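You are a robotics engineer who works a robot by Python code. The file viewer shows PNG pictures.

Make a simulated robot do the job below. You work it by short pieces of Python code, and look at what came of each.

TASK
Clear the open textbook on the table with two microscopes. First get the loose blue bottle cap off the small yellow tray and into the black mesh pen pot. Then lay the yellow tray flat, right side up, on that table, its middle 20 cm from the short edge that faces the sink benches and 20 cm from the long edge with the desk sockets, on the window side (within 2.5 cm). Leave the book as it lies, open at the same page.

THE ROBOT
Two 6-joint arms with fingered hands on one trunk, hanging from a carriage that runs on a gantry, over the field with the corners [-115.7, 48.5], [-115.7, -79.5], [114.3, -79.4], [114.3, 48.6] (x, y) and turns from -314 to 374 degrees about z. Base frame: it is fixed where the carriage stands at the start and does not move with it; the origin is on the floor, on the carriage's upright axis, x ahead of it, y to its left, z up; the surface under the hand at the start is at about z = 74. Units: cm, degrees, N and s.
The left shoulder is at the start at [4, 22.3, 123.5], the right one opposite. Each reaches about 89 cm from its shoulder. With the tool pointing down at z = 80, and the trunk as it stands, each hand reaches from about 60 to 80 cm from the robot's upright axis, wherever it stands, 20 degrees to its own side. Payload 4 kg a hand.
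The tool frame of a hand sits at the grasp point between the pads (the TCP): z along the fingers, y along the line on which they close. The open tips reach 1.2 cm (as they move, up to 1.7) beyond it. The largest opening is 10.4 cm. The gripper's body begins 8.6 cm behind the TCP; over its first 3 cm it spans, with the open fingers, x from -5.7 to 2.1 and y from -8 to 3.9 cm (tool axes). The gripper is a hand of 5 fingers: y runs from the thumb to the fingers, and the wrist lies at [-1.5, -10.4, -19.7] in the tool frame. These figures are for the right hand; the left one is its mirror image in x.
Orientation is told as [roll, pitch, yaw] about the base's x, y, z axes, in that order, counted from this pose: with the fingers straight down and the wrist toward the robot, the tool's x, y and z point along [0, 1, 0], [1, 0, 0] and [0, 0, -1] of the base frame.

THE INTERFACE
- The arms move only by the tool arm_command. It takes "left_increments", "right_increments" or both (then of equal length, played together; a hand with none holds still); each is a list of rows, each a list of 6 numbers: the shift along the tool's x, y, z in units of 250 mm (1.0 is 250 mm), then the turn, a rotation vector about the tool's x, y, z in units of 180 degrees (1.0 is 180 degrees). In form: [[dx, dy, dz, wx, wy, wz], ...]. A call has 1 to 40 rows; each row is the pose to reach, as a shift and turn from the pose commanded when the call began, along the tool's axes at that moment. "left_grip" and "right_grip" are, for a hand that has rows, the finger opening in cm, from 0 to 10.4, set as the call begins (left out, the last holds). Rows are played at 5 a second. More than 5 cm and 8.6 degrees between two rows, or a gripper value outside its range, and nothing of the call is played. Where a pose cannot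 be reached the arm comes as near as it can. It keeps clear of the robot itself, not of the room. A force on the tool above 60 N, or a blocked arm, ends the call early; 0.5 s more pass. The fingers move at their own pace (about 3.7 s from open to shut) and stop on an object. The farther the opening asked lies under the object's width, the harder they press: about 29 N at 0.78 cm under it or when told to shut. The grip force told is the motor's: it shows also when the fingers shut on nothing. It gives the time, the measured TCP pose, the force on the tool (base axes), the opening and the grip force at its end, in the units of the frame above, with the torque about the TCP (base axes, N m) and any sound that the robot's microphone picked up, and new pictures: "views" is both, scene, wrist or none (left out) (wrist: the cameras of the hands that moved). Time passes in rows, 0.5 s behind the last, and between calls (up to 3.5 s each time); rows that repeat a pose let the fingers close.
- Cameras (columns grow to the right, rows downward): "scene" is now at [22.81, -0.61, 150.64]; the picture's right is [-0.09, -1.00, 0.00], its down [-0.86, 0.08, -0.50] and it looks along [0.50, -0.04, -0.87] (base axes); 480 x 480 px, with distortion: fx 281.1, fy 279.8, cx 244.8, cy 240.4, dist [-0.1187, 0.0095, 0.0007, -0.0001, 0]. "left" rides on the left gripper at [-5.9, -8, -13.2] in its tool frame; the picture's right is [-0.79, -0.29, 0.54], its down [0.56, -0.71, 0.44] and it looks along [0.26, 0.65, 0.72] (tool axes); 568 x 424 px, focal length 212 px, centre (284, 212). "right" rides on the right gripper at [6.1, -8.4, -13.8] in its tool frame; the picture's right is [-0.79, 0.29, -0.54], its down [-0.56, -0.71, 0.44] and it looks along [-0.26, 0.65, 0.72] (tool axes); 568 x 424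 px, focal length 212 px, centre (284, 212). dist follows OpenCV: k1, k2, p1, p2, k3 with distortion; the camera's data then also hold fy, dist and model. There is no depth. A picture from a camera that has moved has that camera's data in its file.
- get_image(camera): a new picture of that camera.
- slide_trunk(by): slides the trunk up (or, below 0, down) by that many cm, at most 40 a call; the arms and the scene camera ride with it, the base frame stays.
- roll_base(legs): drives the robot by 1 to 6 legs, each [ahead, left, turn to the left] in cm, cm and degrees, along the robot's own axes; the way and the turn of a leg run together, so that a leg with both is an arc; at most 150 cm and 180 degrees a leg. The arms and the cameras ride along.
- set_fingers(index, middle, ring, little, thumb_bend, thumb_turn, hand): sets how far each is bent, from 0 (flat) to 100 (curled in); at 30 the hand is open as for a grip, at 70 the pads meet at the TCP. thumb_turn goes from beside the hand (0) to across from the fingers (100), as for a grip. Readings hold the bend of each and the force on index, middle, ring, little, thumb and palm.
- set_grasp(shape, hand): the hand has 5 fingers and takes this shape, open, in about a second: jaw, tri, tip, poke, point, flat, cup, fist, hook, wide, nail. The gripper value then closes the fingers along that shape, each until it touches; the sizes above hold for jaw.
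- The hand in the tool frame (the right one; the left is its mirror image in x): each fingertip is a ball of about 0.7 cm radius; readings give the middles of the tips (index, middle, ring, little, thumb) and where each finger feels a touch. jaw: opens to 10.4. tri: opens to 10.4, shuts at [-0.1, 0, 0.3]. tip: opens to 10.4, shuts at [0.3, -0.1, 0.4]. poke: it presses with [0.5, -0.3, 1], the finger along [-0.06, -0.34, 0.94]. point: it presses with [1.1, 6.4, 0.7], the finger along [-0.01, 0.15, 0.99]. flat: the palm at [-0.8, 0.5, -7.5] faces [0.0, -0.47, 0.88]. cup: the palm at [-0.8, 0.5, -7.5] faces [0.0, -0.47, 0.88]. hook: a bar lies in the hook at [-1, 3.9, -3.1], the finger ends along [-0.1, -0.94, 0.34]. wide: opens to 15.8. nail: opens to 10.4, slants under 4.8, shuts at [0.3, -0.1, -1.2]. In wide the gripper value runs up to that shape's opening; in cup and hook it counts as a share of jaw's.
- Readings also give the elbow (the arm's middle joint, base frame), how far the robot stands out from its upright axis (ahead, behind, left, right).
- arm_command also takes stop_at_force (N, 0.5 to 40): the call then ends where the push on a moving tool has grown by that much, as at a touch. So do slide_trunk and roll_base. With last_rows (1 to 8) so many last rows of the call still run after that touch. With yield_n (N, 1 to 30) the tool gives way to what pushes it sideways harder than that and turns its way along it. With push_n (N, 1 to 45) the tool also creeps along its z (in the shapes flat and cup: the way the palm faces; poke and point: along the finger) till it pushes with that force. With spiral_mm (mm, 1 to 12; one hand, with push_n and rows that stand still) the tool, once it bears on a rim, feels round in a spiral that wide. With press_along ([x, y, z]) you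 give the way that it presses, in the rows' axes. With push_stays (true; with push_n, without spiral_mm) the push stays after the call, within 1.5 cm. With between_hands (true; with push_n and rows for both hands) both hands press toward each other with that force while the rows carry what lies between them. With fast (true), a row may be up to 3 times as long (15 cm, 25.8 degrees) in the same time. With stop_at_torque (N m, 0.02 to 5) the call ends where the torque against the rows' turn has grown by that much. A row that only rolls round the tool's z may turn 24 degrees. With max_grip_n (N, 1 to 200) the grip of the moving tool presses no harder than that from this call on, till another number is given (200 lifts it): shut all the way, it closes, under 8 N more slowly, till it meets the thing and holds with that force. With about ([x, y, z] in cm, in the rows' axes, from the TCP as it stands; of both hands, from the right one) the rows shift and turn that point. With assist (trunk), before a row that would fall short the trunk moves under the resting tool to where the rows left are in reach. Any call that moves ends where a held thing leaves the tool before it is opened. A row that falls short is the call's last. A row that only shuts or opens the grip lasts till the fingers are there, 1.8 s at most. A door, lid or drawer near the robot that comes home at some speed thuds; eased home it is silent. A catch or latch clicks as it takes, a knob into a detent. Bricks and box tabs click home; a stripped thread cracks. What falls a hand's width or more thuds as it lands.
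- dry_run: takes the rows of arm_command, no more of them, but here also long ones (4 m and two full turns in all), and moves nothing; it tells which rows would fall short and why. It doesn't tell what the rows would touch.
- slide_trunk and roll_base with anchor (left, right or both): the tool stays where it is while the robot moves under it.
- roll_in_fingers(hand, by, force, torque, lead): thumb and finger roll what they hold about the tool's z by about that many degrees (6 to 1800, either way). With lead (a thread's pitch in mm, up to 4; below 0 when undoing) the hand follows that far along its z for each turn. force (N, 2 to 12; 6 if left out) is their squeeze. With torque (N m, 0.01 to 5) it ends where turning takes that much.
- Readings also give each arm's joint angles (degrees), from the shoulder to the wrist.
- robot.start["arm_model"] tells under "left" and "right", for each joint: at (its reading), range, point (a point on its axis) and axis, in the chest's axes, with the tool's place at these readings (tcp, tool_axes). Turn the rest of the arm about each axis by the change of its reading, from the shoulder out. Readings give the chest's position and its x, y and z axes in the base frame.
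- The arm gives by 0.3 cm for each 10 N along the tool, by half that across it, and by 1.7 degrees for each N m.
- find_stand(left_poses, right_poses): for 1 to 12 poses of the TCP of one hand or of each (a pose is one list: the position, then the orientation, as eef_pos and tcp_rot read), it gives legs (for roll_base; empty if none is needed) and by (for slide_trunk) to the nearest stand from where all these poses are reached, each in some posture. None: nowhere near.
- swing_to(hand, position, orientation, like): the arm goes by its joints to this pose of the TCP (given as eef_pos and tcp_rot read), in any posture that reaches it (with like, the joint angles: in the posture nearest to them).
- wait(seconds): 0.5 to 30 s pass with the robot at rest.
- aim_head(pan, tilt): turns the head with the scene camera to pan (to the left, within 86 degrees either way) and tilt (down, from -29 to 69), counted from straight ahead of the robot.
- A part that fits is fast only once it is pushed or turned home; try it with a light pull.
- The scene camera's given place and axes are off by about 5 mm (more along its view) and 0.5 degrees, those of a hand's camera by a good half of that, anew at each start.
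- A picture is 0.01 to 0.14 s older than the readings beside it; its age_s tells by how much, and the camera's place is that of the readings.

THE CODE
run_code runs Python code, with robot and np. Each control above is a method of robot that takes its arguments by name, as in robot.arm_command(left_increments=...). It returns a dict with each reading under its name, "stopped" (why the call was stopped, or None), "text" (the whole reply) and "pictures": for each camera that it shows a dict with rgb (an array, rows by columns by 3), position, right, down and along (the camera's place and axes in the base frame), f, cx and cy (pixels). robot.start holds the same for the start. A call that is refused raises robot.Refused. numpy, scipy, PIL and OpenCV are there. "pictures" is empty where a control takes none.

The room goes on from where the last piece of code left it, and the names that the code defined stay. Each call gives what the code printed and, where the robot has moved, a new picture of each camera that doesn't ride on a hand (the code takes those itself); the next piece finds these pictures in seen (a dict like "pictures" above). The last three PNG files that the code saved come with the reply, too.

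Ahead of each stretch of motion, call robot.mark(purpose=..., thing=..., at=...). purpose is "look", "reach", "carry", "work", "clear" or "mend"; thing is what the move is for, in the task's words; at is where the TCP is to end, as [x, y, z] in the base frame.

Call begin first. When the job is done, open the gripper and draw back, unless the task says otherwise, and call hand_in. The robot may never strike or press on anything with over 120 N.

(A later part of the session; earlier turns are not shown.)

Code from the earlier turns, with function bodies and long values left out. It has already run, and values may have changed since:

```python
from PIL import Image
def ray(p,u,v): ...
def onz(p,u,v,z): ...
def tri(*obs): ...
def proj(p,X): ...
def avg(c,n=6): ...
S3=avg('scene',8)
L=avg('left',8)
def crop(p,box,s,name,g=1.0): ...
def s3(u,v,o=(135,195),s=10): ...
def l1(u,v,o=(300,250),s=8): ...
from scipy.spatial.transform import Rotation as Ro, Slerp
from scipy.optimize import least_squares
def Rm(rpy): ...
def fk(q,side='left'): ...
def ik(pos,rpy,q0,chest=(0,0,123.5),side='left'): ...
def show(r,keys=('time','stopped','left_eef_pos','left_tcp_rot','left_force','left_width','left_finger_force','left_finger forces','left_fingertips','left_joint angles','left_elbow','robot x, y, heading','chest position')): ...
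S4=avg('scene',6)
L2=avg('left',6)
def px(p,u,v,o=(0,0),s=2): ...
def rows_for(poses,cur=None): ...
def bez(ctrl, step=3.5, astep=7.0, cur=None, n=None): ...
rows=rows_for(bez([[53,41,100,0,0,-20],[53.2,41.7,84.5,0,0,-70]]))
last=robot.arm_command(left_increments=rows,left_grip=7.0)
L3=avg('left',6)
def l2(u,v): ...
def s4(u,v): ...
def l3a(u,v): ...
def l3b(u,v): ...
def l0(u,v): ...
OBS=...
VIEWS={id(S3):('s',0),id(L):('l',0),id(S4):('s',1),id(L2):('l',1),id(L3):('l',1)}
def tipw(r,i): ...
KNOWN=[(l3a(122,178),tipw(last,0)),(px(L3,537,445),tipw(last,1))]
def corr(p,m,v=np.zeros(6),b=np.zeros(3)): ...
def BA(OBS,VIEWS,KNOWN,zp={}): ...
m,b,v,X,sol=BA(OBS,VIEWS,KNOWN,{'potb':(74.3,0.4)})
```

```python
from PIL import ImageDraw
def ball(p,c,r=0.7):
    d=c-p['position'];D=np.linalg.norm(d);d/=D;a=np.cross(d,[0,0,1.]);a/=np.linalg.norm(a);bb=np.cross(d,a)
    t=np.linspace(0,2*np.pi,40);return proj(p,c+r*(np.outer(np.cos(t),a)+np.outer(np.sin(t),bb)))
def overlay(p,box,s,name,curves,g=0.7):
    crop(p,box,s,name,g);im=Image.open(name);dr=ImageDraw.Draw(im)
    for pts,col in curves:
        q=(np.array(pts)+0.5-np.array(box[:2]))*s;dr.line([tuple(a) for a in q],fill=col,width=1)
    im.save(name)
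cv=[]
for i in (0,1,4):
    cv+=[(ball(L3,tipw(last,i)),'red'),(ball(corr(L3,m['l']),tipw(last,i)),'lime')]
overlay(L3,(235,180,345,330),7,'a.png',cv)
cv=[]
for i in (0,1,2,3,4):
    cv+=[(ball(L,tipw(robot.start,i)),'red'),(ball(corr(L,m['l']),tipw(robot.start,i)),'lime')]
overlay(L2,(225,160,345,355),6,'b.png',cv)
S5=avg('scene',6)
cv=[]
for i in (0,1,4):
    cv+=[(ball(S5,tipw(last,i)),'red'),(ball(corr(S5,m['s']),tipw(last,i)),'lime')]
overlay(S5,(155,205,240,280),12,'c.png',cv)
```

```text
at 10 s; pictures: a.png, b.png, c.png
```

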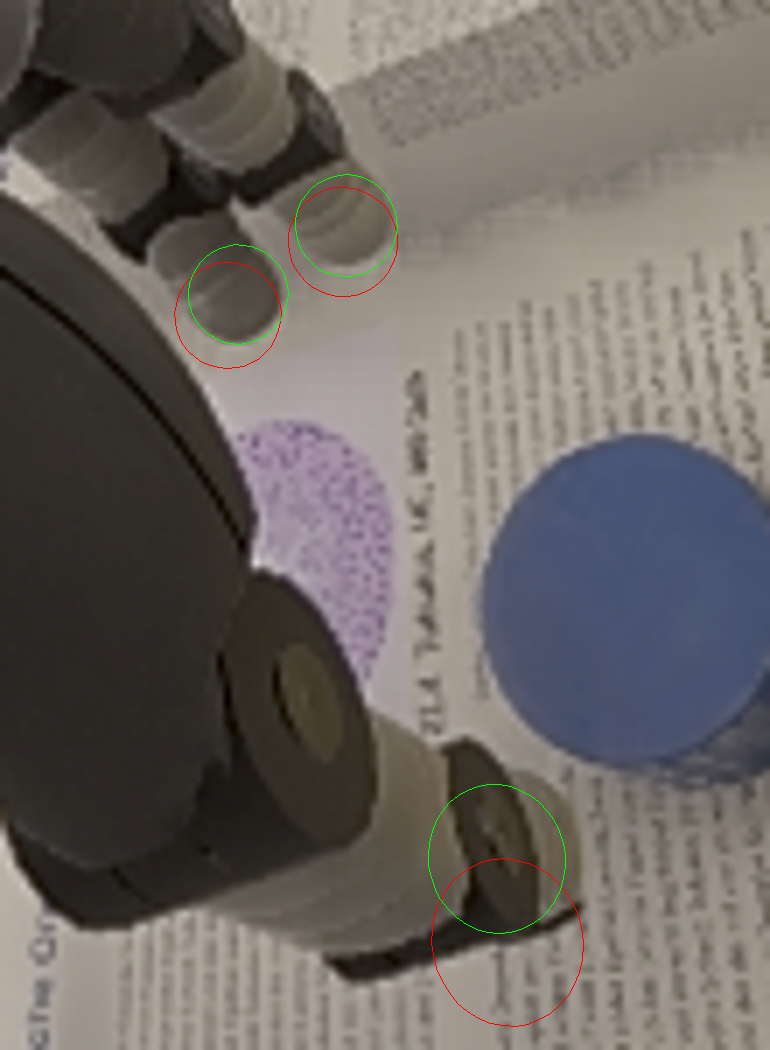

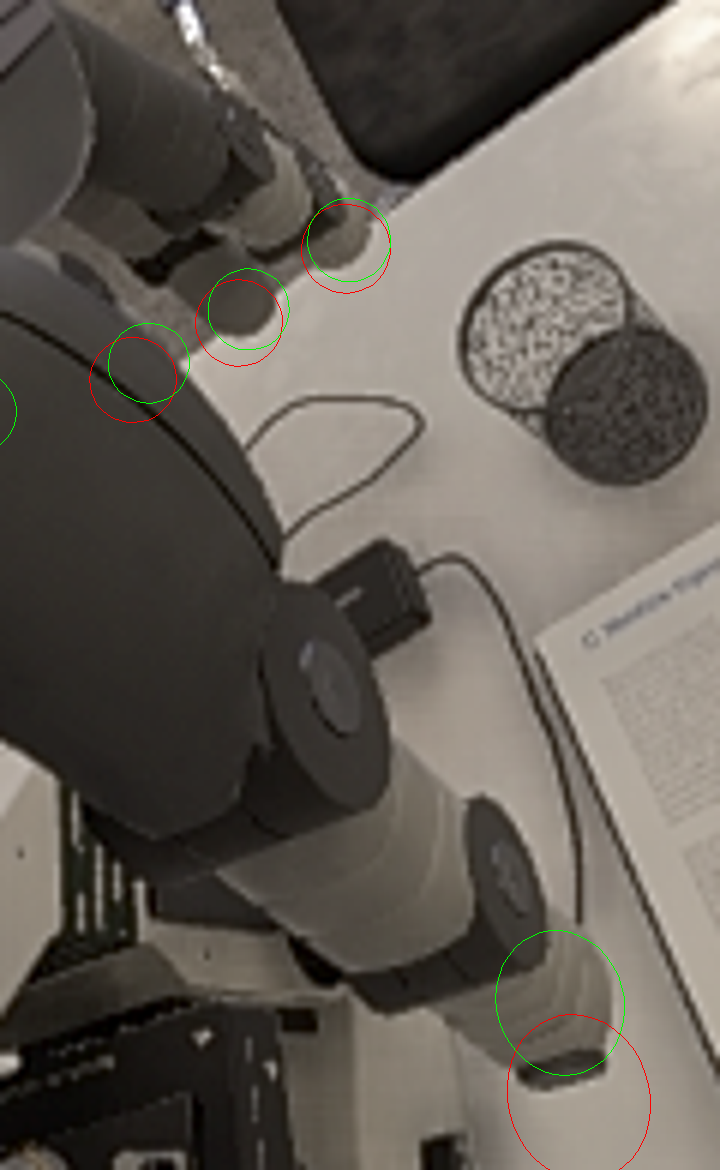

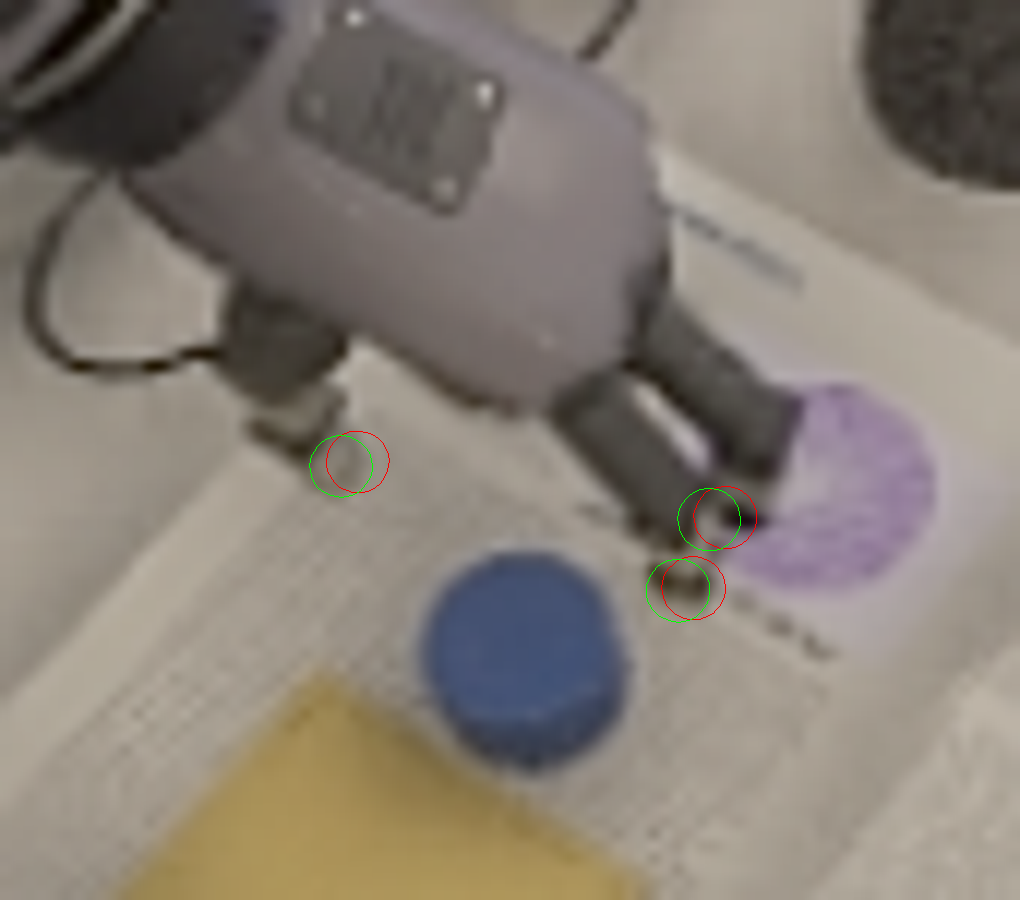

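```python
robot.mark(purpose="reach",thing="blue bottle cap",at=[52.25,41.7,78.7])
last=robot.arm_command(left_increments=rows_for(bez([[52.25,41.7,82,0,0,-74],[52.25,41.7,78.7,0,0,-75]],n=5)))
show(last,('stopped','left_eef_pos','left_force','left_finger forces'))
if not last['stopped'] and max(last['left_finger forces'])<1:
    last=robot.arm_command(left_increments=[[0]*6],left_grip=3.6,max_grip_n=9)
print(last['text'])
L4=avg('left',4);crop(L4,(184,130,484,400),3,'a.png',0.8)
```

```text
stopped : None
left_eef_pos : [52.06, 41.74, 78.54]
left_force : [0.7, 0.2, 0.5]
left_finger forces : [0.0, 0.1, 0.0, 0.0, 0.0, 0.0]
time: 12.8
left_eef_pos: [52.05, 41.73, 78.55]
left_tcp_rot: [-0.4, 0.0, -74.7]
left_force: [1.3, -0.3, -0.3]
left_mean force: [0.04, 0.1, -0.04]
left_wrist_torque: [-0.01, -0.01, 0.04]
left_width: 4.02
left_finger_force: 9.2
left_shape: tri
left_bend: [55.0, 55.0, 98.0, 99.0, 54.0, 100.0]
left_finger forces: [3.9, 4.2, 0.0, 0.0, 7.9, 0.0]
left_fingertips: [[-0.81, 2.75, 0.43], [0.94, 2.56, 0.43], [2.63, -0.65, -6.02], [4.23, -1.04, -6.67], [0.07, -2.75, 0.35]]
left_touch: [[-0.48, 2.19, 0.41], [0.71, 2.21, 0.41], -, -, [0.01, -2.27, 0.31]]
left_joint angles: [5.9, 35.4, 0.0, 101.6, 70.7, -89.8, -63.1]
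left_elbow: [19.24, 49.13, 96.02]
right_eef_pos: [68.3, -35.73, 111.65]
right_tcp_rot: [0.1, -0.1, -0.1]
right_force: [-0.7, 0.4, 0.2]
right_mean force: [-0.03, 0.09, 0.04]
right_wrist_torque: [-0.01, 0.01, -0.02]
right_width: 10.36
right_finger_force: 0.0
right_shape: jaw
right_bend: [30.0, 30.0, 30.0, 30.0, 30.0, 98.0]
right_finger forces: [0.0, 0.0, 0.0, 0.0, 0.0, 0.1]
right_fingertips: [[1.16, 5.77, 0.25], [-1.02, 5.99, 0.42], [-3.13, 5.87, 0.01], [-5.51, 5.48, -1.76], [0.01, -5.91, 0.26]]
right_joint angles: [50.9, 27.5, 0.0, 97.5, 28.6, -110.5, 3.7]
right_elbow: [38.74, -31.22, 106.66]
left joints allow a turn about the tool's z of: [30.0, -190.0]
trunk travel left (down, up): [-40.8, 39.2]
robot x, y, heading: [8.96, 6.87, 0.2]
stands out: [66.8, 9.4, 50.6, 48.7]
chest position: [9.03, 6.83, 123.44]
chest axes: [[1.0, 0.0, 0.0], [0.0, 1.0, 0.0], [0.0, 0.0, 1.0]]
head pan, tilt: [35.0, 60.1]
at 13 s; pictures: scene, a.png
```

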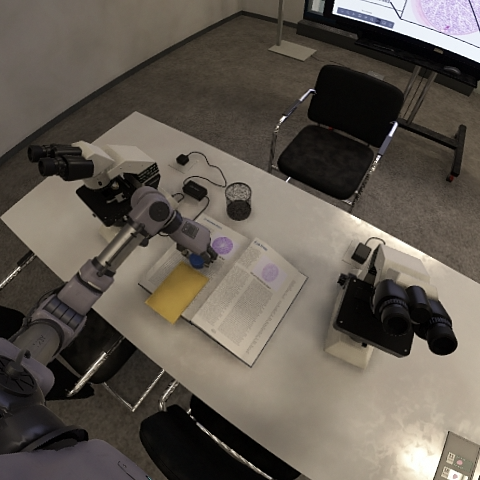

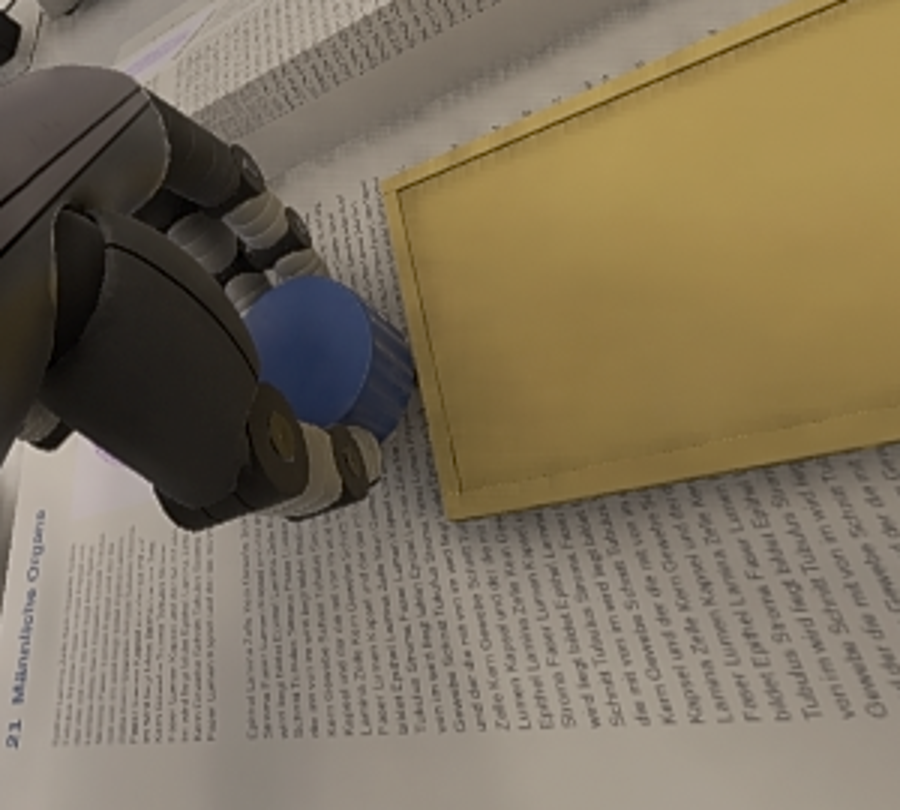

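```python
robot.mark(purpose="carry",thing="blue bottle cap",at=[75.5,44.0,88.5])
path=bez([[52.2,41.7,90,0,0,-72],[60,42.5,92,0,0,-58],[75.5,44.0,88.5,0,0,-40]])
print(np.array([np.r_[a,b_] for a,b_ in path]))
rows=rows_for(path)
d=robot.dry_run(left_increments=rows);print(d['text'])
if 'every row' in d['text']:
    last=robot.arm_command(left_increments=rows)
    show(last)
    L5=avg('left',6);crop(L5,(0,0,568,424),2,'a.png',0.8)
    def circ(c,r):
        t=np.linspace(0,2*np.pi,60);return np.array(c)+r*np.c_[np.cos(t),np.sin(t),0*t]
    c5=corr(L5,m['l'])
    overlay(L5,(240,190,420,350),6,'b.png',[(proj(c5,circ([75.5,44,83.6],4)),'lime'),(proj(c5,circ([75.5,44,74.2],4)),'red')])
```

```text
[[ 52.12  41.73  80.14  -0.35   0.   -74.23]
 [ 52.43  41.75  82.24  -0.27   0.   -73.27]
 [ 53.21  41.82  84.66  -0.19   0.   -71.47]
 [ 54.79  41.98  87.03  -0.12   0.   -68.44]
 [ 57.28  42.22  88.81  -0.06   0.   -64.26]
 [ 60.3   42.52  89.76  -0.03   0.   -59.64]
 [ 63.46  42.83  90.06  -0.01   0.   -55.15]
 [ 66.53  43.13  89.96  -0.     0.   -51.03]
 [ 69.37  43.4   89.65  -0.     0.   -47.39]
 [ 71.88  43.65  89.24  -0.     0.   -44.3 ]
 [ 73.96  43.85  88.84  -0.     0.   -41.81]
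 [ 75.5   44.    88.5    0.     0.   -40.  ]]
every row is in reach
left fingertips at the last pose, as now bent (base frame): [[77.1, 41.6, 88.3], [78.2, 43.1, 88.3], [76.7, 46.4, 94.7], [77.5, 47.8, 95.3], [73.4, 45.8, 88.4]]
time : 15.7
stopped : None
left_eef_pos : [75.6, 43.9, 88.69]
left_tcp_rot : [-0.1, 0.1, -40.2]
left_force : [-0.2, 0.7, 0.3]
left_width : 3.92
left_finger_force : 8.8
left_finger forces : [3.9, 4.5, 0.0, 0.0, 8.1, 0.1]
left_fingertips : [[-0.81, 2.75, 0.43], [0.94, 2.56, 0.43], [2.73, -0.35, -6.59], [4.31, -0.72, -7.04], [0.01, -2.89, 0.26]]
left_joint angles : [47.3, 19.2, 0.0, 61.0, 41.2, -84.4, -46.6]
left_elbow : [39.12, 40.61, 103.83]
robot x, y, heading : [8.96, 6.87, 0.2]
chest position : [9.03, 6.82, 123.44]
at 16 s; pictures: scene, a.png, b.png
```

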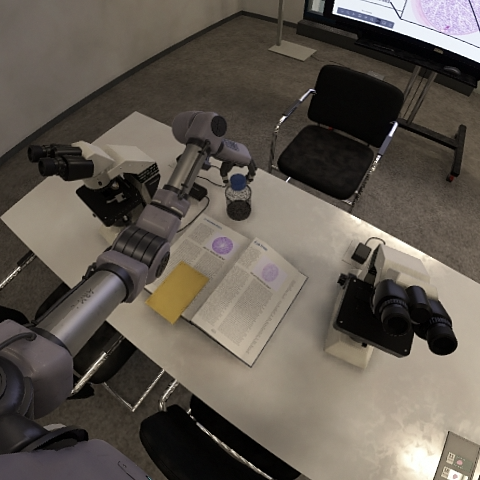

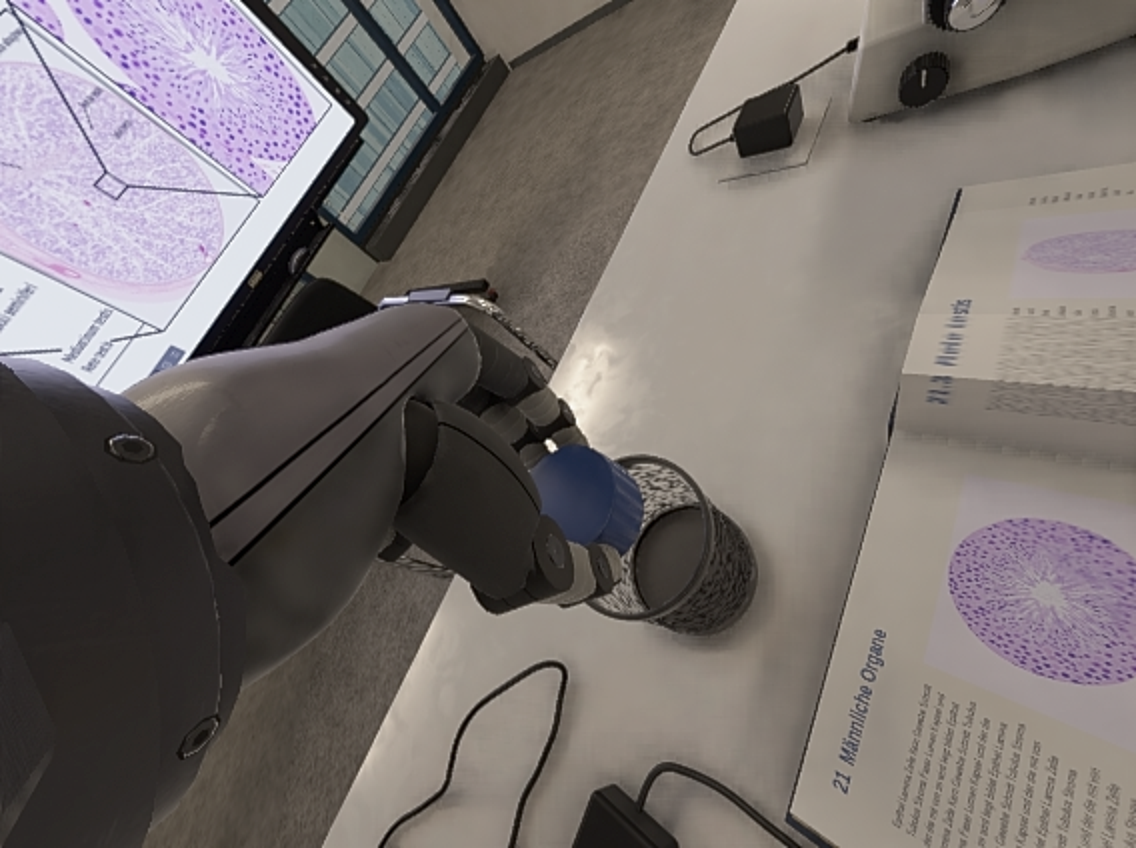

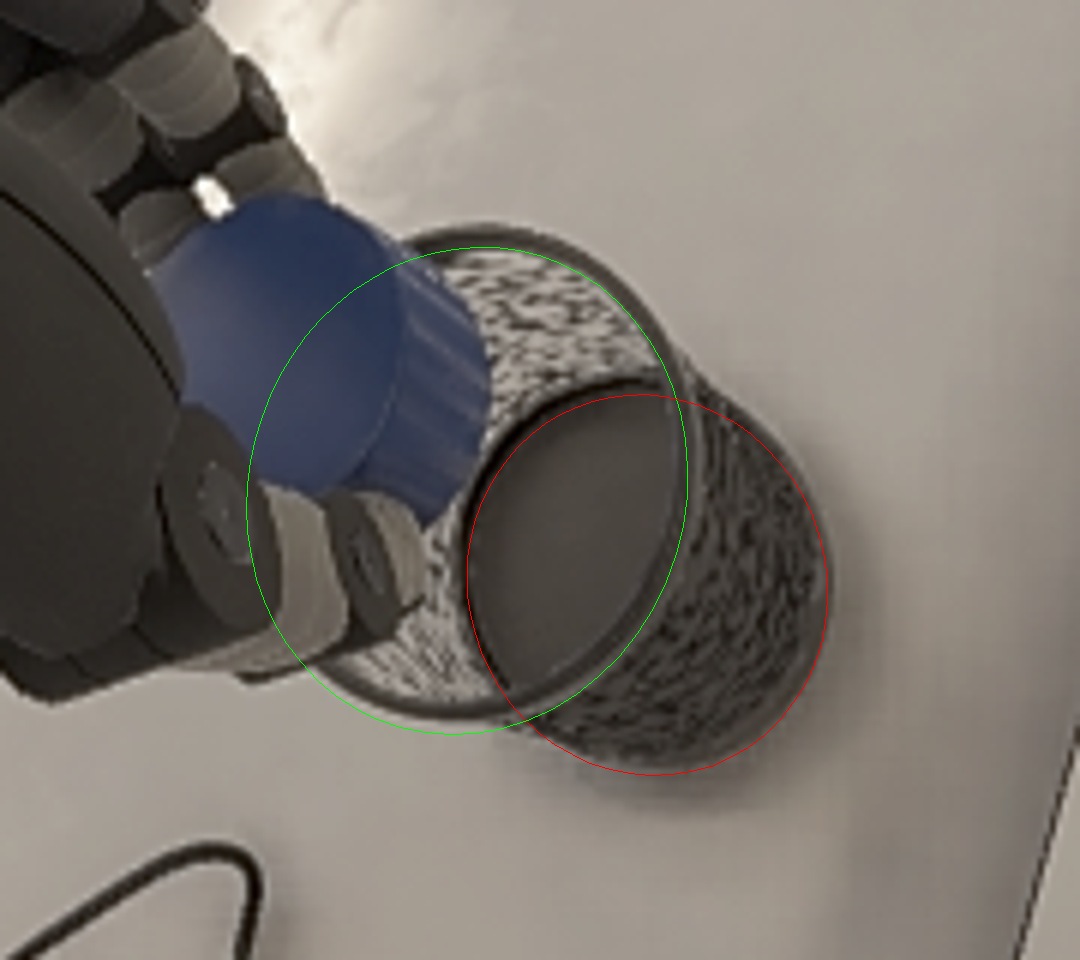

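```python
robot.mark(purpose="carry",thing="blue bottle cap",at=[75.5,43.8,84.9])
last=robot.arm_command(left_increments=rows_for(bez([[75.5,43.8,84.95,0,0,-40]],n=4)))
show(last,('stopped','left_eef_pos','left_force','left_finger forces'))
if not last['stopped']:
    robot.mark(purpose="clear",thing="blue bottle cap",at=[75.5,43.8,84.9])
    last=robot.arm_command(left_increments=[[0]*6],left_grip=5.4)
    print(last['text'])
L6=avg('left',4);crop(L6,(0,0,568,424),2,'a.png',0.8)
```

```text
stopped : None
left_eef_pos : [75.58, 43.88, 84.81]
left_force : [0.1, 0.7, 0.5]
left_finger forces : [3.8, 4.5, 0.1, 0.1, 8.1, 0.0]
time: 18.8
left_eef_pos: [75.44, 43.85, 84.8]
left_tcp_rot: [0.3, 0.0, -40.1]
left_force: [0.3, -1.2, 0.5]
left_mean force: [0.05, 0.06, 1.09]
left_wrist_torque: [-0.04, 0.0, -0.02]
left_width: 5.82
left_finger_force: 1.1
left_shape: tri
left_bend: [48.0, 48.0, 95.0, 96.0, 48.0, 100.0]
left_finger forces: [0.1, 0.0, 0.0, 0.1, 0.7, 0.0]
left_fingertips: [[-0.92, 3.57, 0.37], [0.99, 3.63, 0.34], [2.64, -0.78, -5.58], [4.22, -0.83, -6.2], [-0.03, -3.83, 0.28]]
left_touch: [-, -, -, -, [-0.3, -4.23, 1.11]]
left_joint angles: [45.7, 18.5, 0.0, 57.1, 41.1, -79.4, -49.5]
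left_elbow: [38.52, 39.87, 102.99]
right_eef_pos: [68.33, -35.73, 111.66]
right_tcp_rot: [0.1, -0.1, -0.1]
right_force: [-0.3, 0.5, -0.1]
right_mean force: [-0.06, 0.12, 0.05]
right_wrist_torque: [0.01, 0.02, -0.02]
right_width: 10.36
right_finger_force: 0.1
right_shape: jaw
right_bend: [30.0, 30.0, 30.0, 30.0, 30.0, 98.0]
right_finger forces: [0.0, 0.0, 0.0, 0.1, 0.0, 0.0]
right_fingertips: [[1.16, 5.77, 0.25], [-1.02, 5.99, 0.42], [-3.13, 5.87, 0.01], [-5.51, 5.48, -1.76], [0.01, -5.91, 0.26]]
right_joint angles: [50.9, 27.5, 0.0, 97.5, 28.6, -110.5, 3.7]
right_elbow: [38.74, -31.22, 106.66]
left joints allow a turn about the tool's z of: [20.0, -140.0]
trunk travel left (down, up): [-40.8, 39.2]
robot x, y, heading: [8.97, 6.87, 0.2]
stands out: [72.9, 9.4, 50.1, 48.7]
chest position: [9.06, 6.82, 123.44]
chest axes: [[1.0, 0.0, 0.0002], [0.0, 1.0, 0.0], [-0.0002, 0.0, 1.0]]
head pan, tilt: [35.0, 60.1]
at 19 s; pictures: scene, a.png
```

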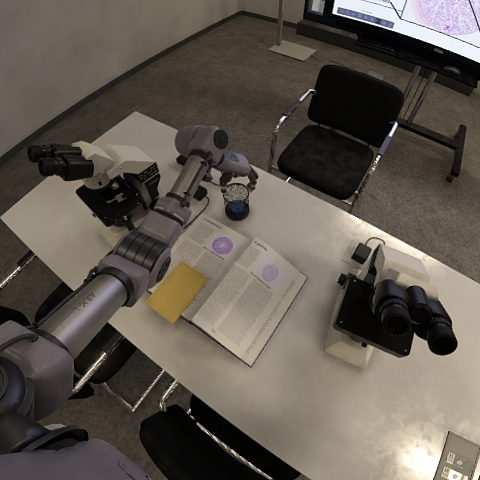

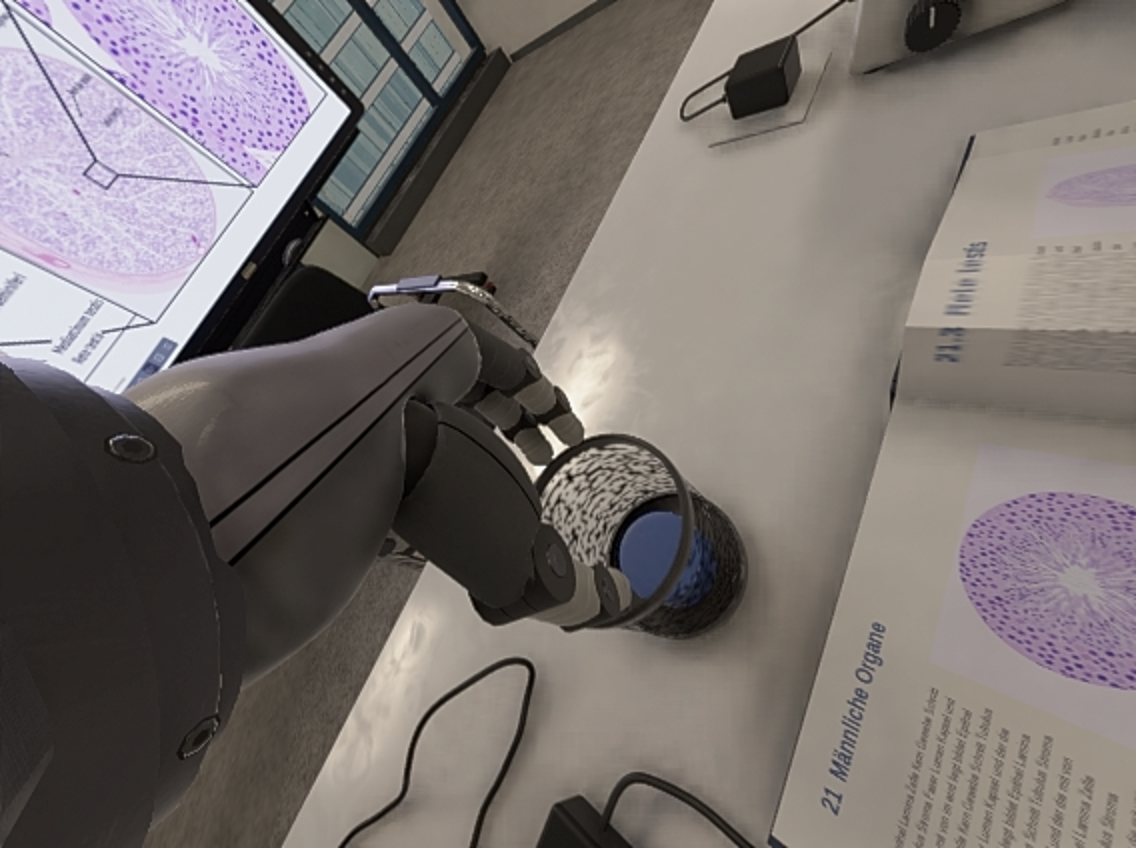

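```python
robot.mark(purpose="clear",thing="black mesh pen pot",at=[70,43.3,91])
last=robot.arm_command(left_increments=rows_for(bez([[75.7,43.7,90.5,0,0,-40],[70,43.3,91,0,0,-47]],n=5)))
show(last,('stopped','left_eef_pos','left_finger forces'))
robot.mark(purpose="reach",thing="yellow tray",at=[41.2,40.8,83])
last=robot.set_grasp(shape='wide',hand='left')
show(last,('left_width','left_fingertips','left_bend'))
rows=rows_for(bez([[44,40.5,92,0,0,-80],[41.2,40.8,83,0,0,-90]]))
d=robot.dry_run(left_increments=rows);print(d['text'])
if 'every row' in d['text']:
    last=robot.arm_command(left_increments=rows,left_grip=12.0)
    show(last);print(last['left_bend'])
    L7=avg('left',8);crop(L7,(0,0,568,424),2,'a.png',0.8);r7=last
```

```text
stopped : None
left_eef_pos : [70.11, 43.41, 91.01]
left_finger forces : [0.0, 0.0, 0.0, 0.0, 0.0, 0.1]
left_width : 15.24
left_fingertips : [[-1.41, 8.21, -1.39], [1.0, 8.22, -1.19], [3.32, 7.8, -1.43], [5.84, 7.35, -3.34], [-0.05, -8.37, -1.26]]
left_bend : [15.0, 17.0, 17.0, 3.0, 0.0, 96.0]
every row is in reach
left fingertips at the last pose, as now bent (base frame): [[39.7, 32.5, 84.7], [42.1, 32.5, 84.4], [44.4, 32.9, 84.7], [47.0, 33.4, 86.5], [41.0, 49.1, 84.4]]
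time : 24.3
stopped : None
left_eef_pos : [41.09, 40.61, 83.18]
left_tcp_rot : [0.0, -0.3, -90.0]
left_force : [0.5, -0.6, 0.4]
left_width : 12.25
left_finger_force : 0.0
left_finger forces : [0.0, 0.0, 0.0, 0.0, 0.0, 0.0]
left_fingertips : [[-1.31, 6.59, -0.18], [0.94, 6.75, -0.08], [3.13, 6.76, -0.43], [5.62, 6.21, -2.3], [0.01, -6.67, -0.31]]
left_joint angles : [-15.2, 61.5, 0.0, 123.1, 91.5, -74.6, -65.3]
left_elbow : [11.9, 59.43, 106.87]
robot x, y, heading : [8.97, 6.87, 0.2]
chest position : [9.04, 6.83, 123.44]
[26.0, 26.0, 25.0, 22.0, 2.0, 97.0]
at 24 s; pictures: scene, a.png
```

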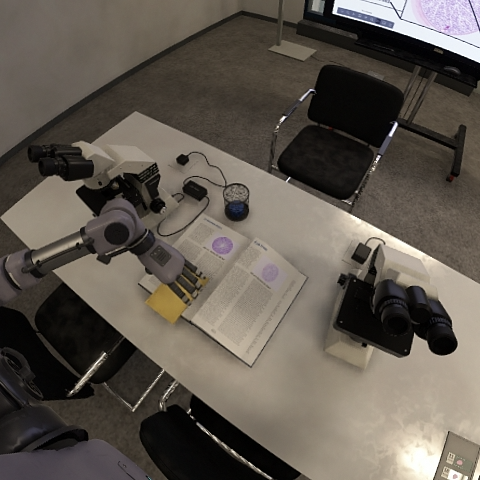

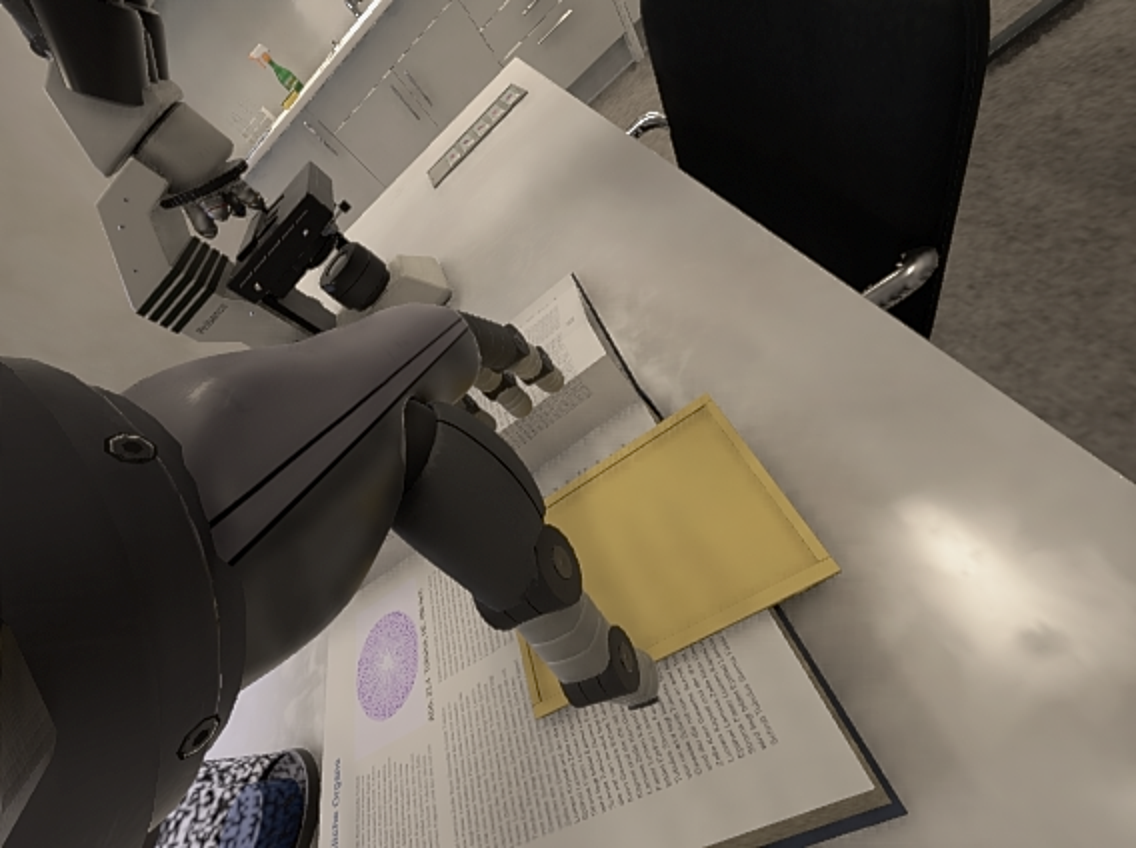

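```python
def cropc(p,box,s,name,lo=60,hi=190):
    q=dict(p);q['rgb']=np.clip((p['rgb'].astype(float)-lo)/(hi-lo)*255,0,255).astype(np.uint8);crop(q,box,s,name)
cropc(L7,(290,160,430,320),7,'a.png',30,190)
cropc(L7,(250,270,470,424),5,'b.png',30,170)
cropc(L4,(300,170,400,320),7,'c.png',20,160)
```

```text
at 24 s; pictures: a.png, b.png, c.png
```

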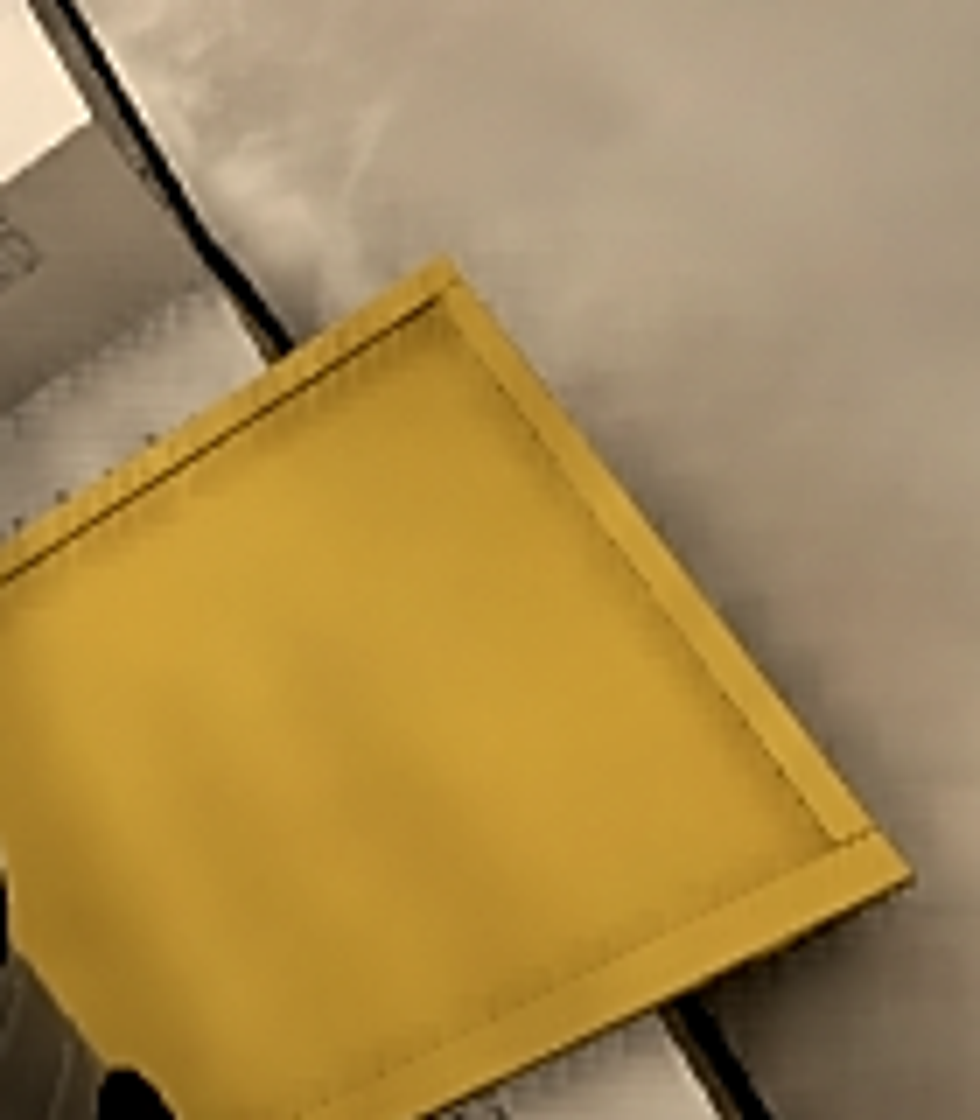

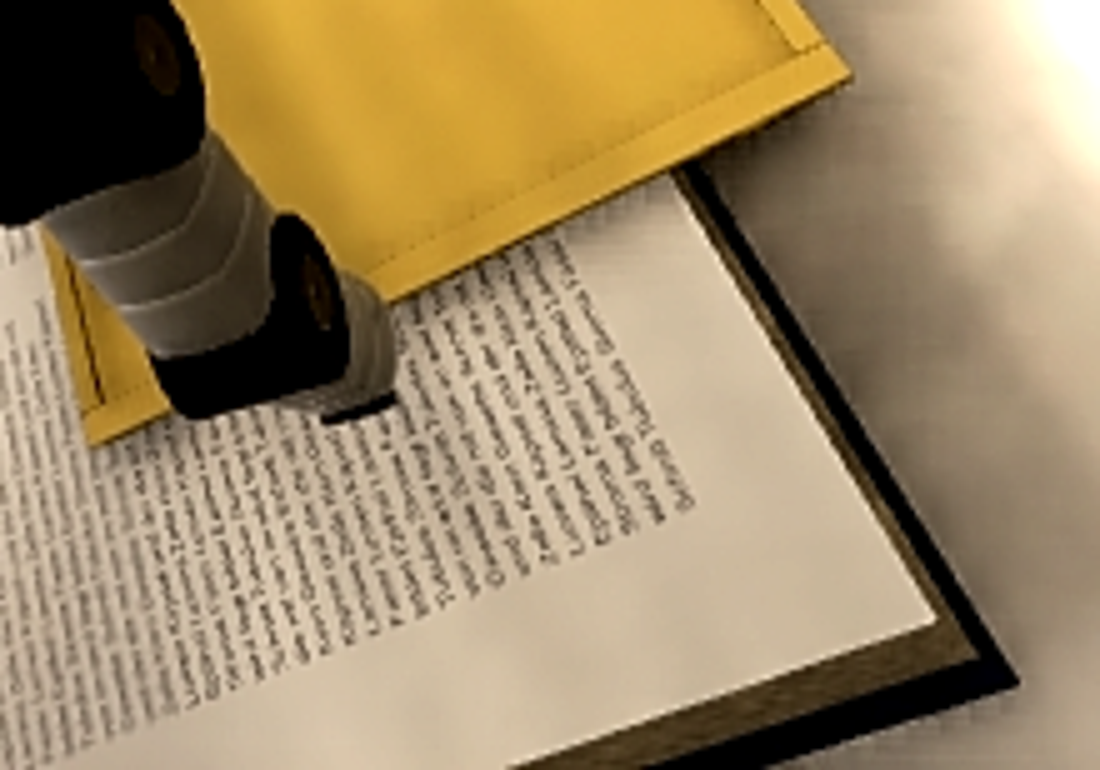

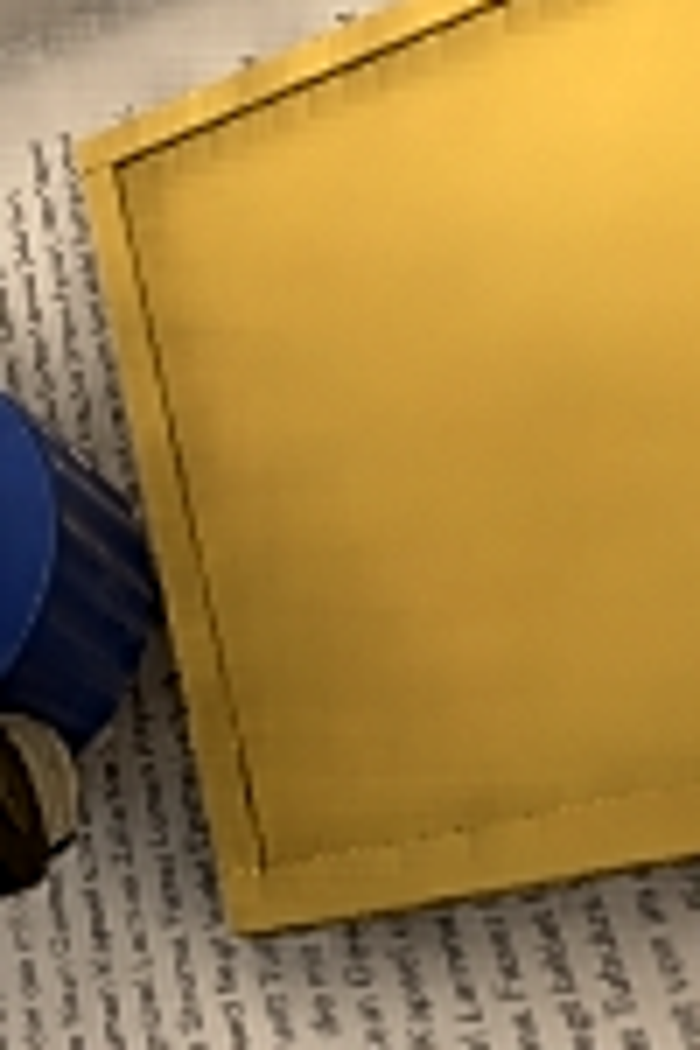

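```python
def l7a(u,v): return px(L7,u,v,(290,160),7)
def l7b(u,v): return px(L7,u,v,(250,270),5)
def l4c(u,v): return px(L4,u,v,(300,170),7)
VIEWS[id(L7)]=('l',1);VIEWS[id(L4)]=('l',1);VIEWS[id(L5)]=('l',1)
OBS['FR']+=[l4c(70,145)]
OBS['FL']+=[l4c(231,932),l7b(89,447)]
OBS['NR']+=[l7a(445,252)]
OBS['NL']+=[l7a(914,875)]
OBS['peak']+=[l7a(93,120)]
OBS['gutter']+=[l7a(207,278)]
OBS['bookNL']+=[l7b(1020,683)]
OBS['purple']+=[px(L7,388,664),px(L5,1045,595)]
OBS['pageFL']+=[px(L5,790,813)]
OBS['pageNL']=[l7b(936,618),l2(232,990),l1(203,925)]
OBS['textNL']=[l7b(685,503),l3b(528,1000)]
OBS['FRin']=[l4c(114,166),l3a(661,224)]
OBS['FLin']=[l4c(267,868),l3a(807,936),l7b(103,404)]
OBS['NRin']=[l7a(440,296),l3b(455,152)]
m,b,v,X,sol=BA(OBS,VIEWS,KNOWN,{'potb':(74.3,0.4)})
def cam(p): c,bi=VIEWS[id(p)];return corr(p,m[c],v[list(VIEWS).index(id(p))],b[bi])
def onx(p,u,v_,x):
    o,d=ray(cam(p),u,v_);return o+d*(x-o[0])/d[0]
xe=(X['pageNL'][0]+X['peak'][0])/2
for o in [l7a(207,278),l7a(240,320),l7a(272,365),l7a(660,1018),l7b(730,275),l7b(800,388),l7b(870,505),l7b(936,618)]:
    print(onx(*o,xe))
def prof(p,a,b_,n=8):
    a=np.array(a);b_=np.array(b_);t=(b_-a)/np.linalg.norm(b_-a);nn=np.array([-t[1],t[0]])
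    from scipy.ndimage import map_coordinates
    out=[]
    for k in np.arange(-n,n+.1,0.5):
        q=a+np.linspace(0,1,40)[:,None]*(b_-a)+k*nn
        out.append([map_coordinates(p['rgb'][...,c].astype(float),[q[:,1],q[:,0]],order=1).mean() for c in range(3)])
    return np.array(out).T.round()
print(prof(L7,l7a(720,978)[1:],l7a(900,884)[1:],4))
print(prof(L7,l7a(20,568)[1:],l7a(420,310)[1:],4))
print(cam(L7)['position'])
```

```text
cost 23.584528988839303 {'s': array([ 0.  , -0.14, -0.11, -0.06,  0.31,  0.38]), 'l': array([-0.05,  0.13, -1.37, -0.23,  0.08,  0.04])} [[0.   0.   0.  ]
 [0.03 0.07 0.04]]
cap [52.26 41.66 79.19] [0.15 0.15 0.23]
FR [49.61 35.76 77.53] [0.14 0.16 0.2 ]
FL [49.58 46.07 77.21] [0.15 0.15 0.22]
NR [34.11 35.74 77.55] [0.14 0.15 0.18]
NL [34.07 46.1  77.28] [0.14 0.15 0.25]
purple [60.58 39.35 76.76] [0.15 0.16 0.21]
bookNL [37.05 53.16 74.28] [0.15 0.16 0.35]
peak [37.39 31.67 80.43] [0.14 0.15 0.18]
gutter [37.4  33.11 77.01] [0.14 0.15 0.21]
pageFL [66.83 52.15 76.37] [0.18 0.18 0.26]
potb [75.63 44.02 74.33] [0.24 0.2  0.26]
pott [75.43 43.91 83.61] [0.44 0.27 0.56]
pageNL [37.34 52.06 76.46] [0.15 0.15 0.34]
textNL [39.64 50.07 76.67] [0.14 0.15 0.22]
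FRin [49.2  36.2  77.23] [0.18 0.3  0.42]
FLin [49.13 45.46 77.06] [0.16 0.15 0.26]
NRin [34.52 36.26 77.37] [0.15 0.17 0.23]
[37.37 33.94 78.13]
[37.37 34.28 77.13]
[37.37 34.94 76.46]
[37.37 46.14 76.53]
[37.37 47.71 76.49]
[37.37 49.32 76.17]
[37.37 50.81 76.15]
[37.37 52.07 76.31]
[[152. 152. 153. 154. 154. 150. 134. 106.  79.  64.  61.  65.  68.  69.  70.  71.  72.]
 [124. 124. 125. 126. 128. 125. 111.  86.  63.  51.  50.  56.  60.  61.  62.  63.  64.]
 [ 62.  62.  63.  66.  69.  71.  62.  45.  30.  25.  31.  41.  47.  50.  52.  53.  53.]]
[[143. 145. 146. 147. 148. 148. 143. 125. 106. 110. 129. 139. 140. 139. 139. 139. 140.]
 [121. 121. 120. 120. 121. 122. 116.  99.  81.  85. 103. 113. 113. 112. 112. 112. 113.]
 [ 76.  70.  66.  64.  64.  65.  62.  46.  30.  34.  51.  60.  59.  57.  56.  56.  57.]]
[35.05 49.8  97.35]
at 24 s; pictures: none, as the robot has not moved
```

```python
robot.mark(purpose="reach",thing="yellow tray",at=[41.8,40.92,77.5])
last=robot.arm_command(left_increments=rows_for(bez([[41.8,40.92,81,0,-2,-90],[41.8,40.92,78.4,0,-2.7,-90]],n=5)),left_grip=11.3)
show(last);print(last['left_bend'])
L8=avg('left',6);r8=last;c8=corr(L8,m['l'])
cv=[(ball(c8,tipw(last,i)),'lime') for i in (0,1,2,4)]+[(proj(c8,np.array([X[k] for k in ('FR','NR','NL','FL','FR')])),'red')]
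overlay(L8,(225,130,475,370),4,'a.png',cv)
print([tipw(last,i) for i in range(5)])
```

```text
time : 25.7
stopped : None
left_eef_pos : [41.72, 41.1, 78.47]
left_tcp_rot : [0.0, -2.8, -90.1]
left_force : [0.6, 0.1, 0.5]
left_width : 11.2
left_finger_force : 0.1
left_finger forces : [0.0, 0.0, 0.0, 0.0, 0.0, 0.1]
left_fingertips : [[-1.11, 6.23, 0.04], [0.95, 6.36, 0.1], [3.28, 6.3, -0.22], [5.52, 5.93, -2.13], [0.0, -6.51, -0.17]]
left_joint angles : [-12.3, 50.6, 0.0, 114.6, 87.0, -80.9, -73.0]
left_elbow : [11.48, 55.94, 101.34]
robot x, y, heading : [8.96, 6.87, 0.2]
chest position : [9.03, 6.83, 123.44]
[29.0, 28.0, 27.0, 26.0, 21.0, 97.0]
[array([40.6 , 34.88, 78.73]), array([42.66, 34.74, 78.68]), array([44.99, 34.81, 79.  ]), array([47.23, 35.27, 80.89]), array([41.73, 47.61, 78.32])]
at 26 s; pictures: scene, a.png
```

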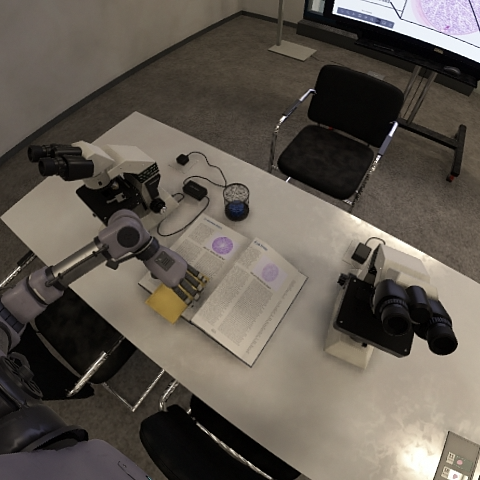

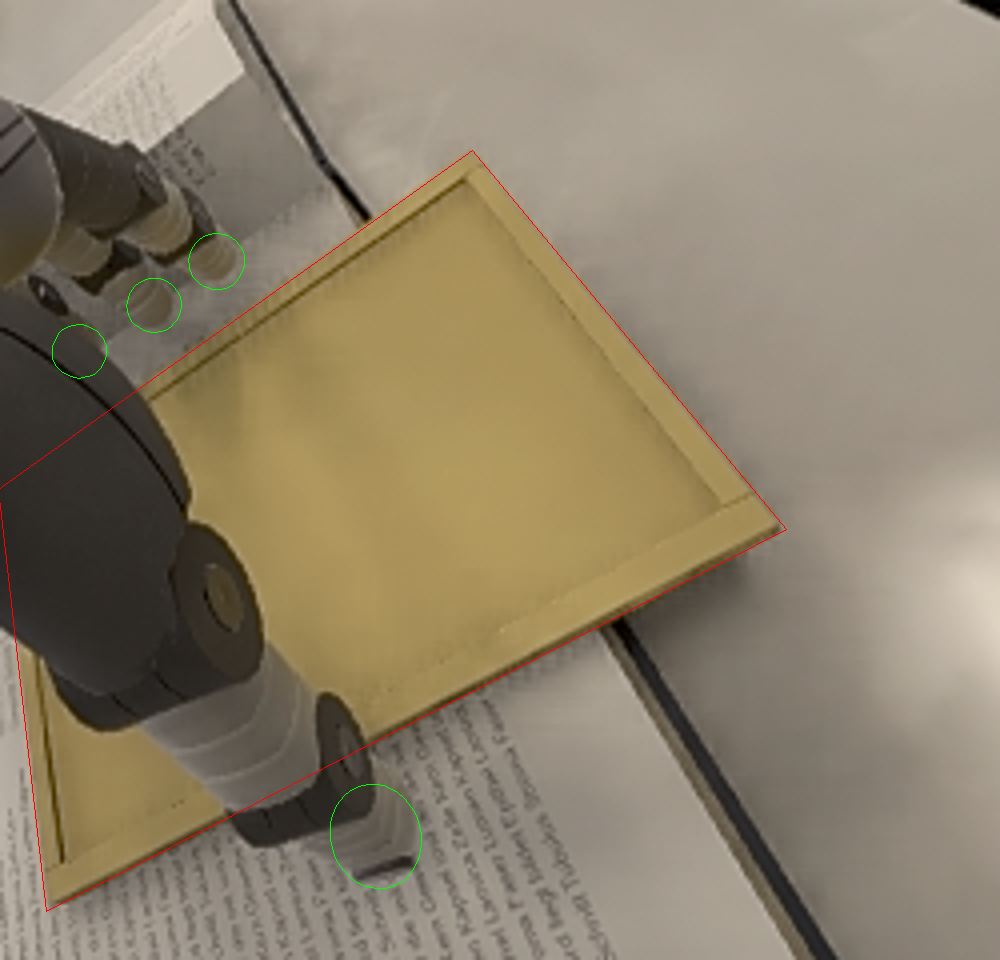

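```python
path=[([41.75,40.88,z],[0,-2.7,-90]) for z in (78.05,77.8,77.65,77.52,77.4,77.28,77.16,77.04,76.92)]
last=robot.arm_command(left_increments=rows_for(path),stop_at_force=2.0)
KE=('time','stopped','left_eef_pos','left_tcp_rot','left_force','left_mean force','left_width','left_finger_force','left_finger forces','left_fingertips','left_touch','left_bend')
show(last,KE)
print([tipw(last,i) for i in range(5)])
```

```text
time : 27.4
stopped : stopped in row 6 (left hand): the force on the tool changed by as much as was asked; the commanded pose now lies on the row's line, as far along as the tool got
left_eef_pos : [41.92, 40.67, 77.45]
left_tcp_rot : [0.2, -3.0, -90.0]
left_force : [-1.5, 0.6, 1.5]
left_mean force : None
left_width : 11.48
left_finger_force : 0.1
left_finger forces : [0.1, 1.6, 0.0, 0.0, 0.2, 0.0]
left_fingertips : [[-1.11, 6.23, 0.04], [0.95, 6.4, 0.18], [3.28, 6.3, -0.22], [5.52, 5.93, -2.13], [0.0, -6.51, -0.17]]
left_touch : [None, [0.99, 6.67, 0.89], None, None, None]
left_bend : [29.0, 27.0, 27.0, 26.0, 15.0, 98.0]
[array([40.81, 34.45, 77.73]), array([42.87, 34.27, 77.61]), array([45.2 , 34.39, 78.01]), array([47.43, 34.86, 79.91]), array([41.92, 47.18, 77.28])]
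at 27 s; pictures: scene
```

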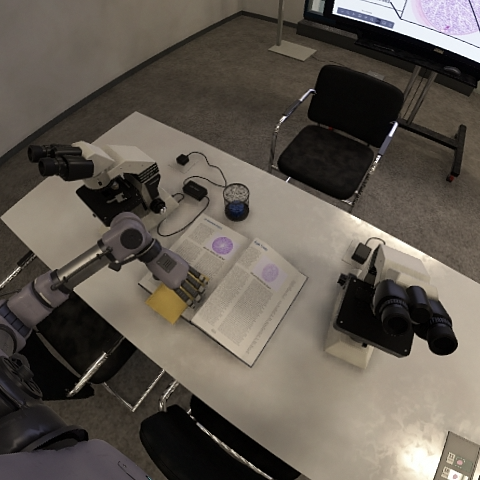

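```python
last=robot.arm_command(left_increments=[[0]*6]*5,left_grip=9.4,max_grip_n=9,push_n=4)
show(last,KE)
print([tipw(last,i) for i in range(5)])
L9=avg('left',6);r9=last;c9=corr(L9,m['l'])
cv=[(ball(c9,tipw(last,i)),'lime') for i in (0,1,2,4)]+[(proj(c9,np.array([X[k] for k in ('FR','NR','NL','FL','FR')])),'red')]
overlay(L9,(225,130,475,370),4,'a.png',cv)
```

```text
time : 30.9
stopped : None
left_eef_pos : [41.97, 40.69, 77.77]
left_tcp_rot : [0.2, -2.9, -90.0]
left_force : [-0.2, -1.5, 4.5]
left_mean force : [-0.15, -1.49, 5.0]
left_width : 9.87
left_finger_force : 4.9
left_finger forces : [3.3, 1.7, 1.2, 0.0, 3.8, 0.0]
left_fingertips : [[-0.96, 4.87, 0.28], [0.96, 5.09, 0.34], [3.04, 4.44, 0.01], [5.22, 4.43, -1.33], [0.05, -6.24, -0.07]]
left_touch : [[-0.99, 4.49, 0.6], [1.0, 5.17, 0.99], [3.32, 4.41, 0.68], None, [0.02, -5.86, 0.5]]
left_bend : [38.0, 36.0, 41.0, 42.0, 38.0, 98.0]
[array([41.01, 35.81, 77.73]), array([42.93, 35.59, 77.69]), array([45.01, 36.26, 78.  ]), array([47.19, 36.33, 79.34]), array([42.02, 46.93, 77.52])]
at 31 s; pictures: scene, a.png
```

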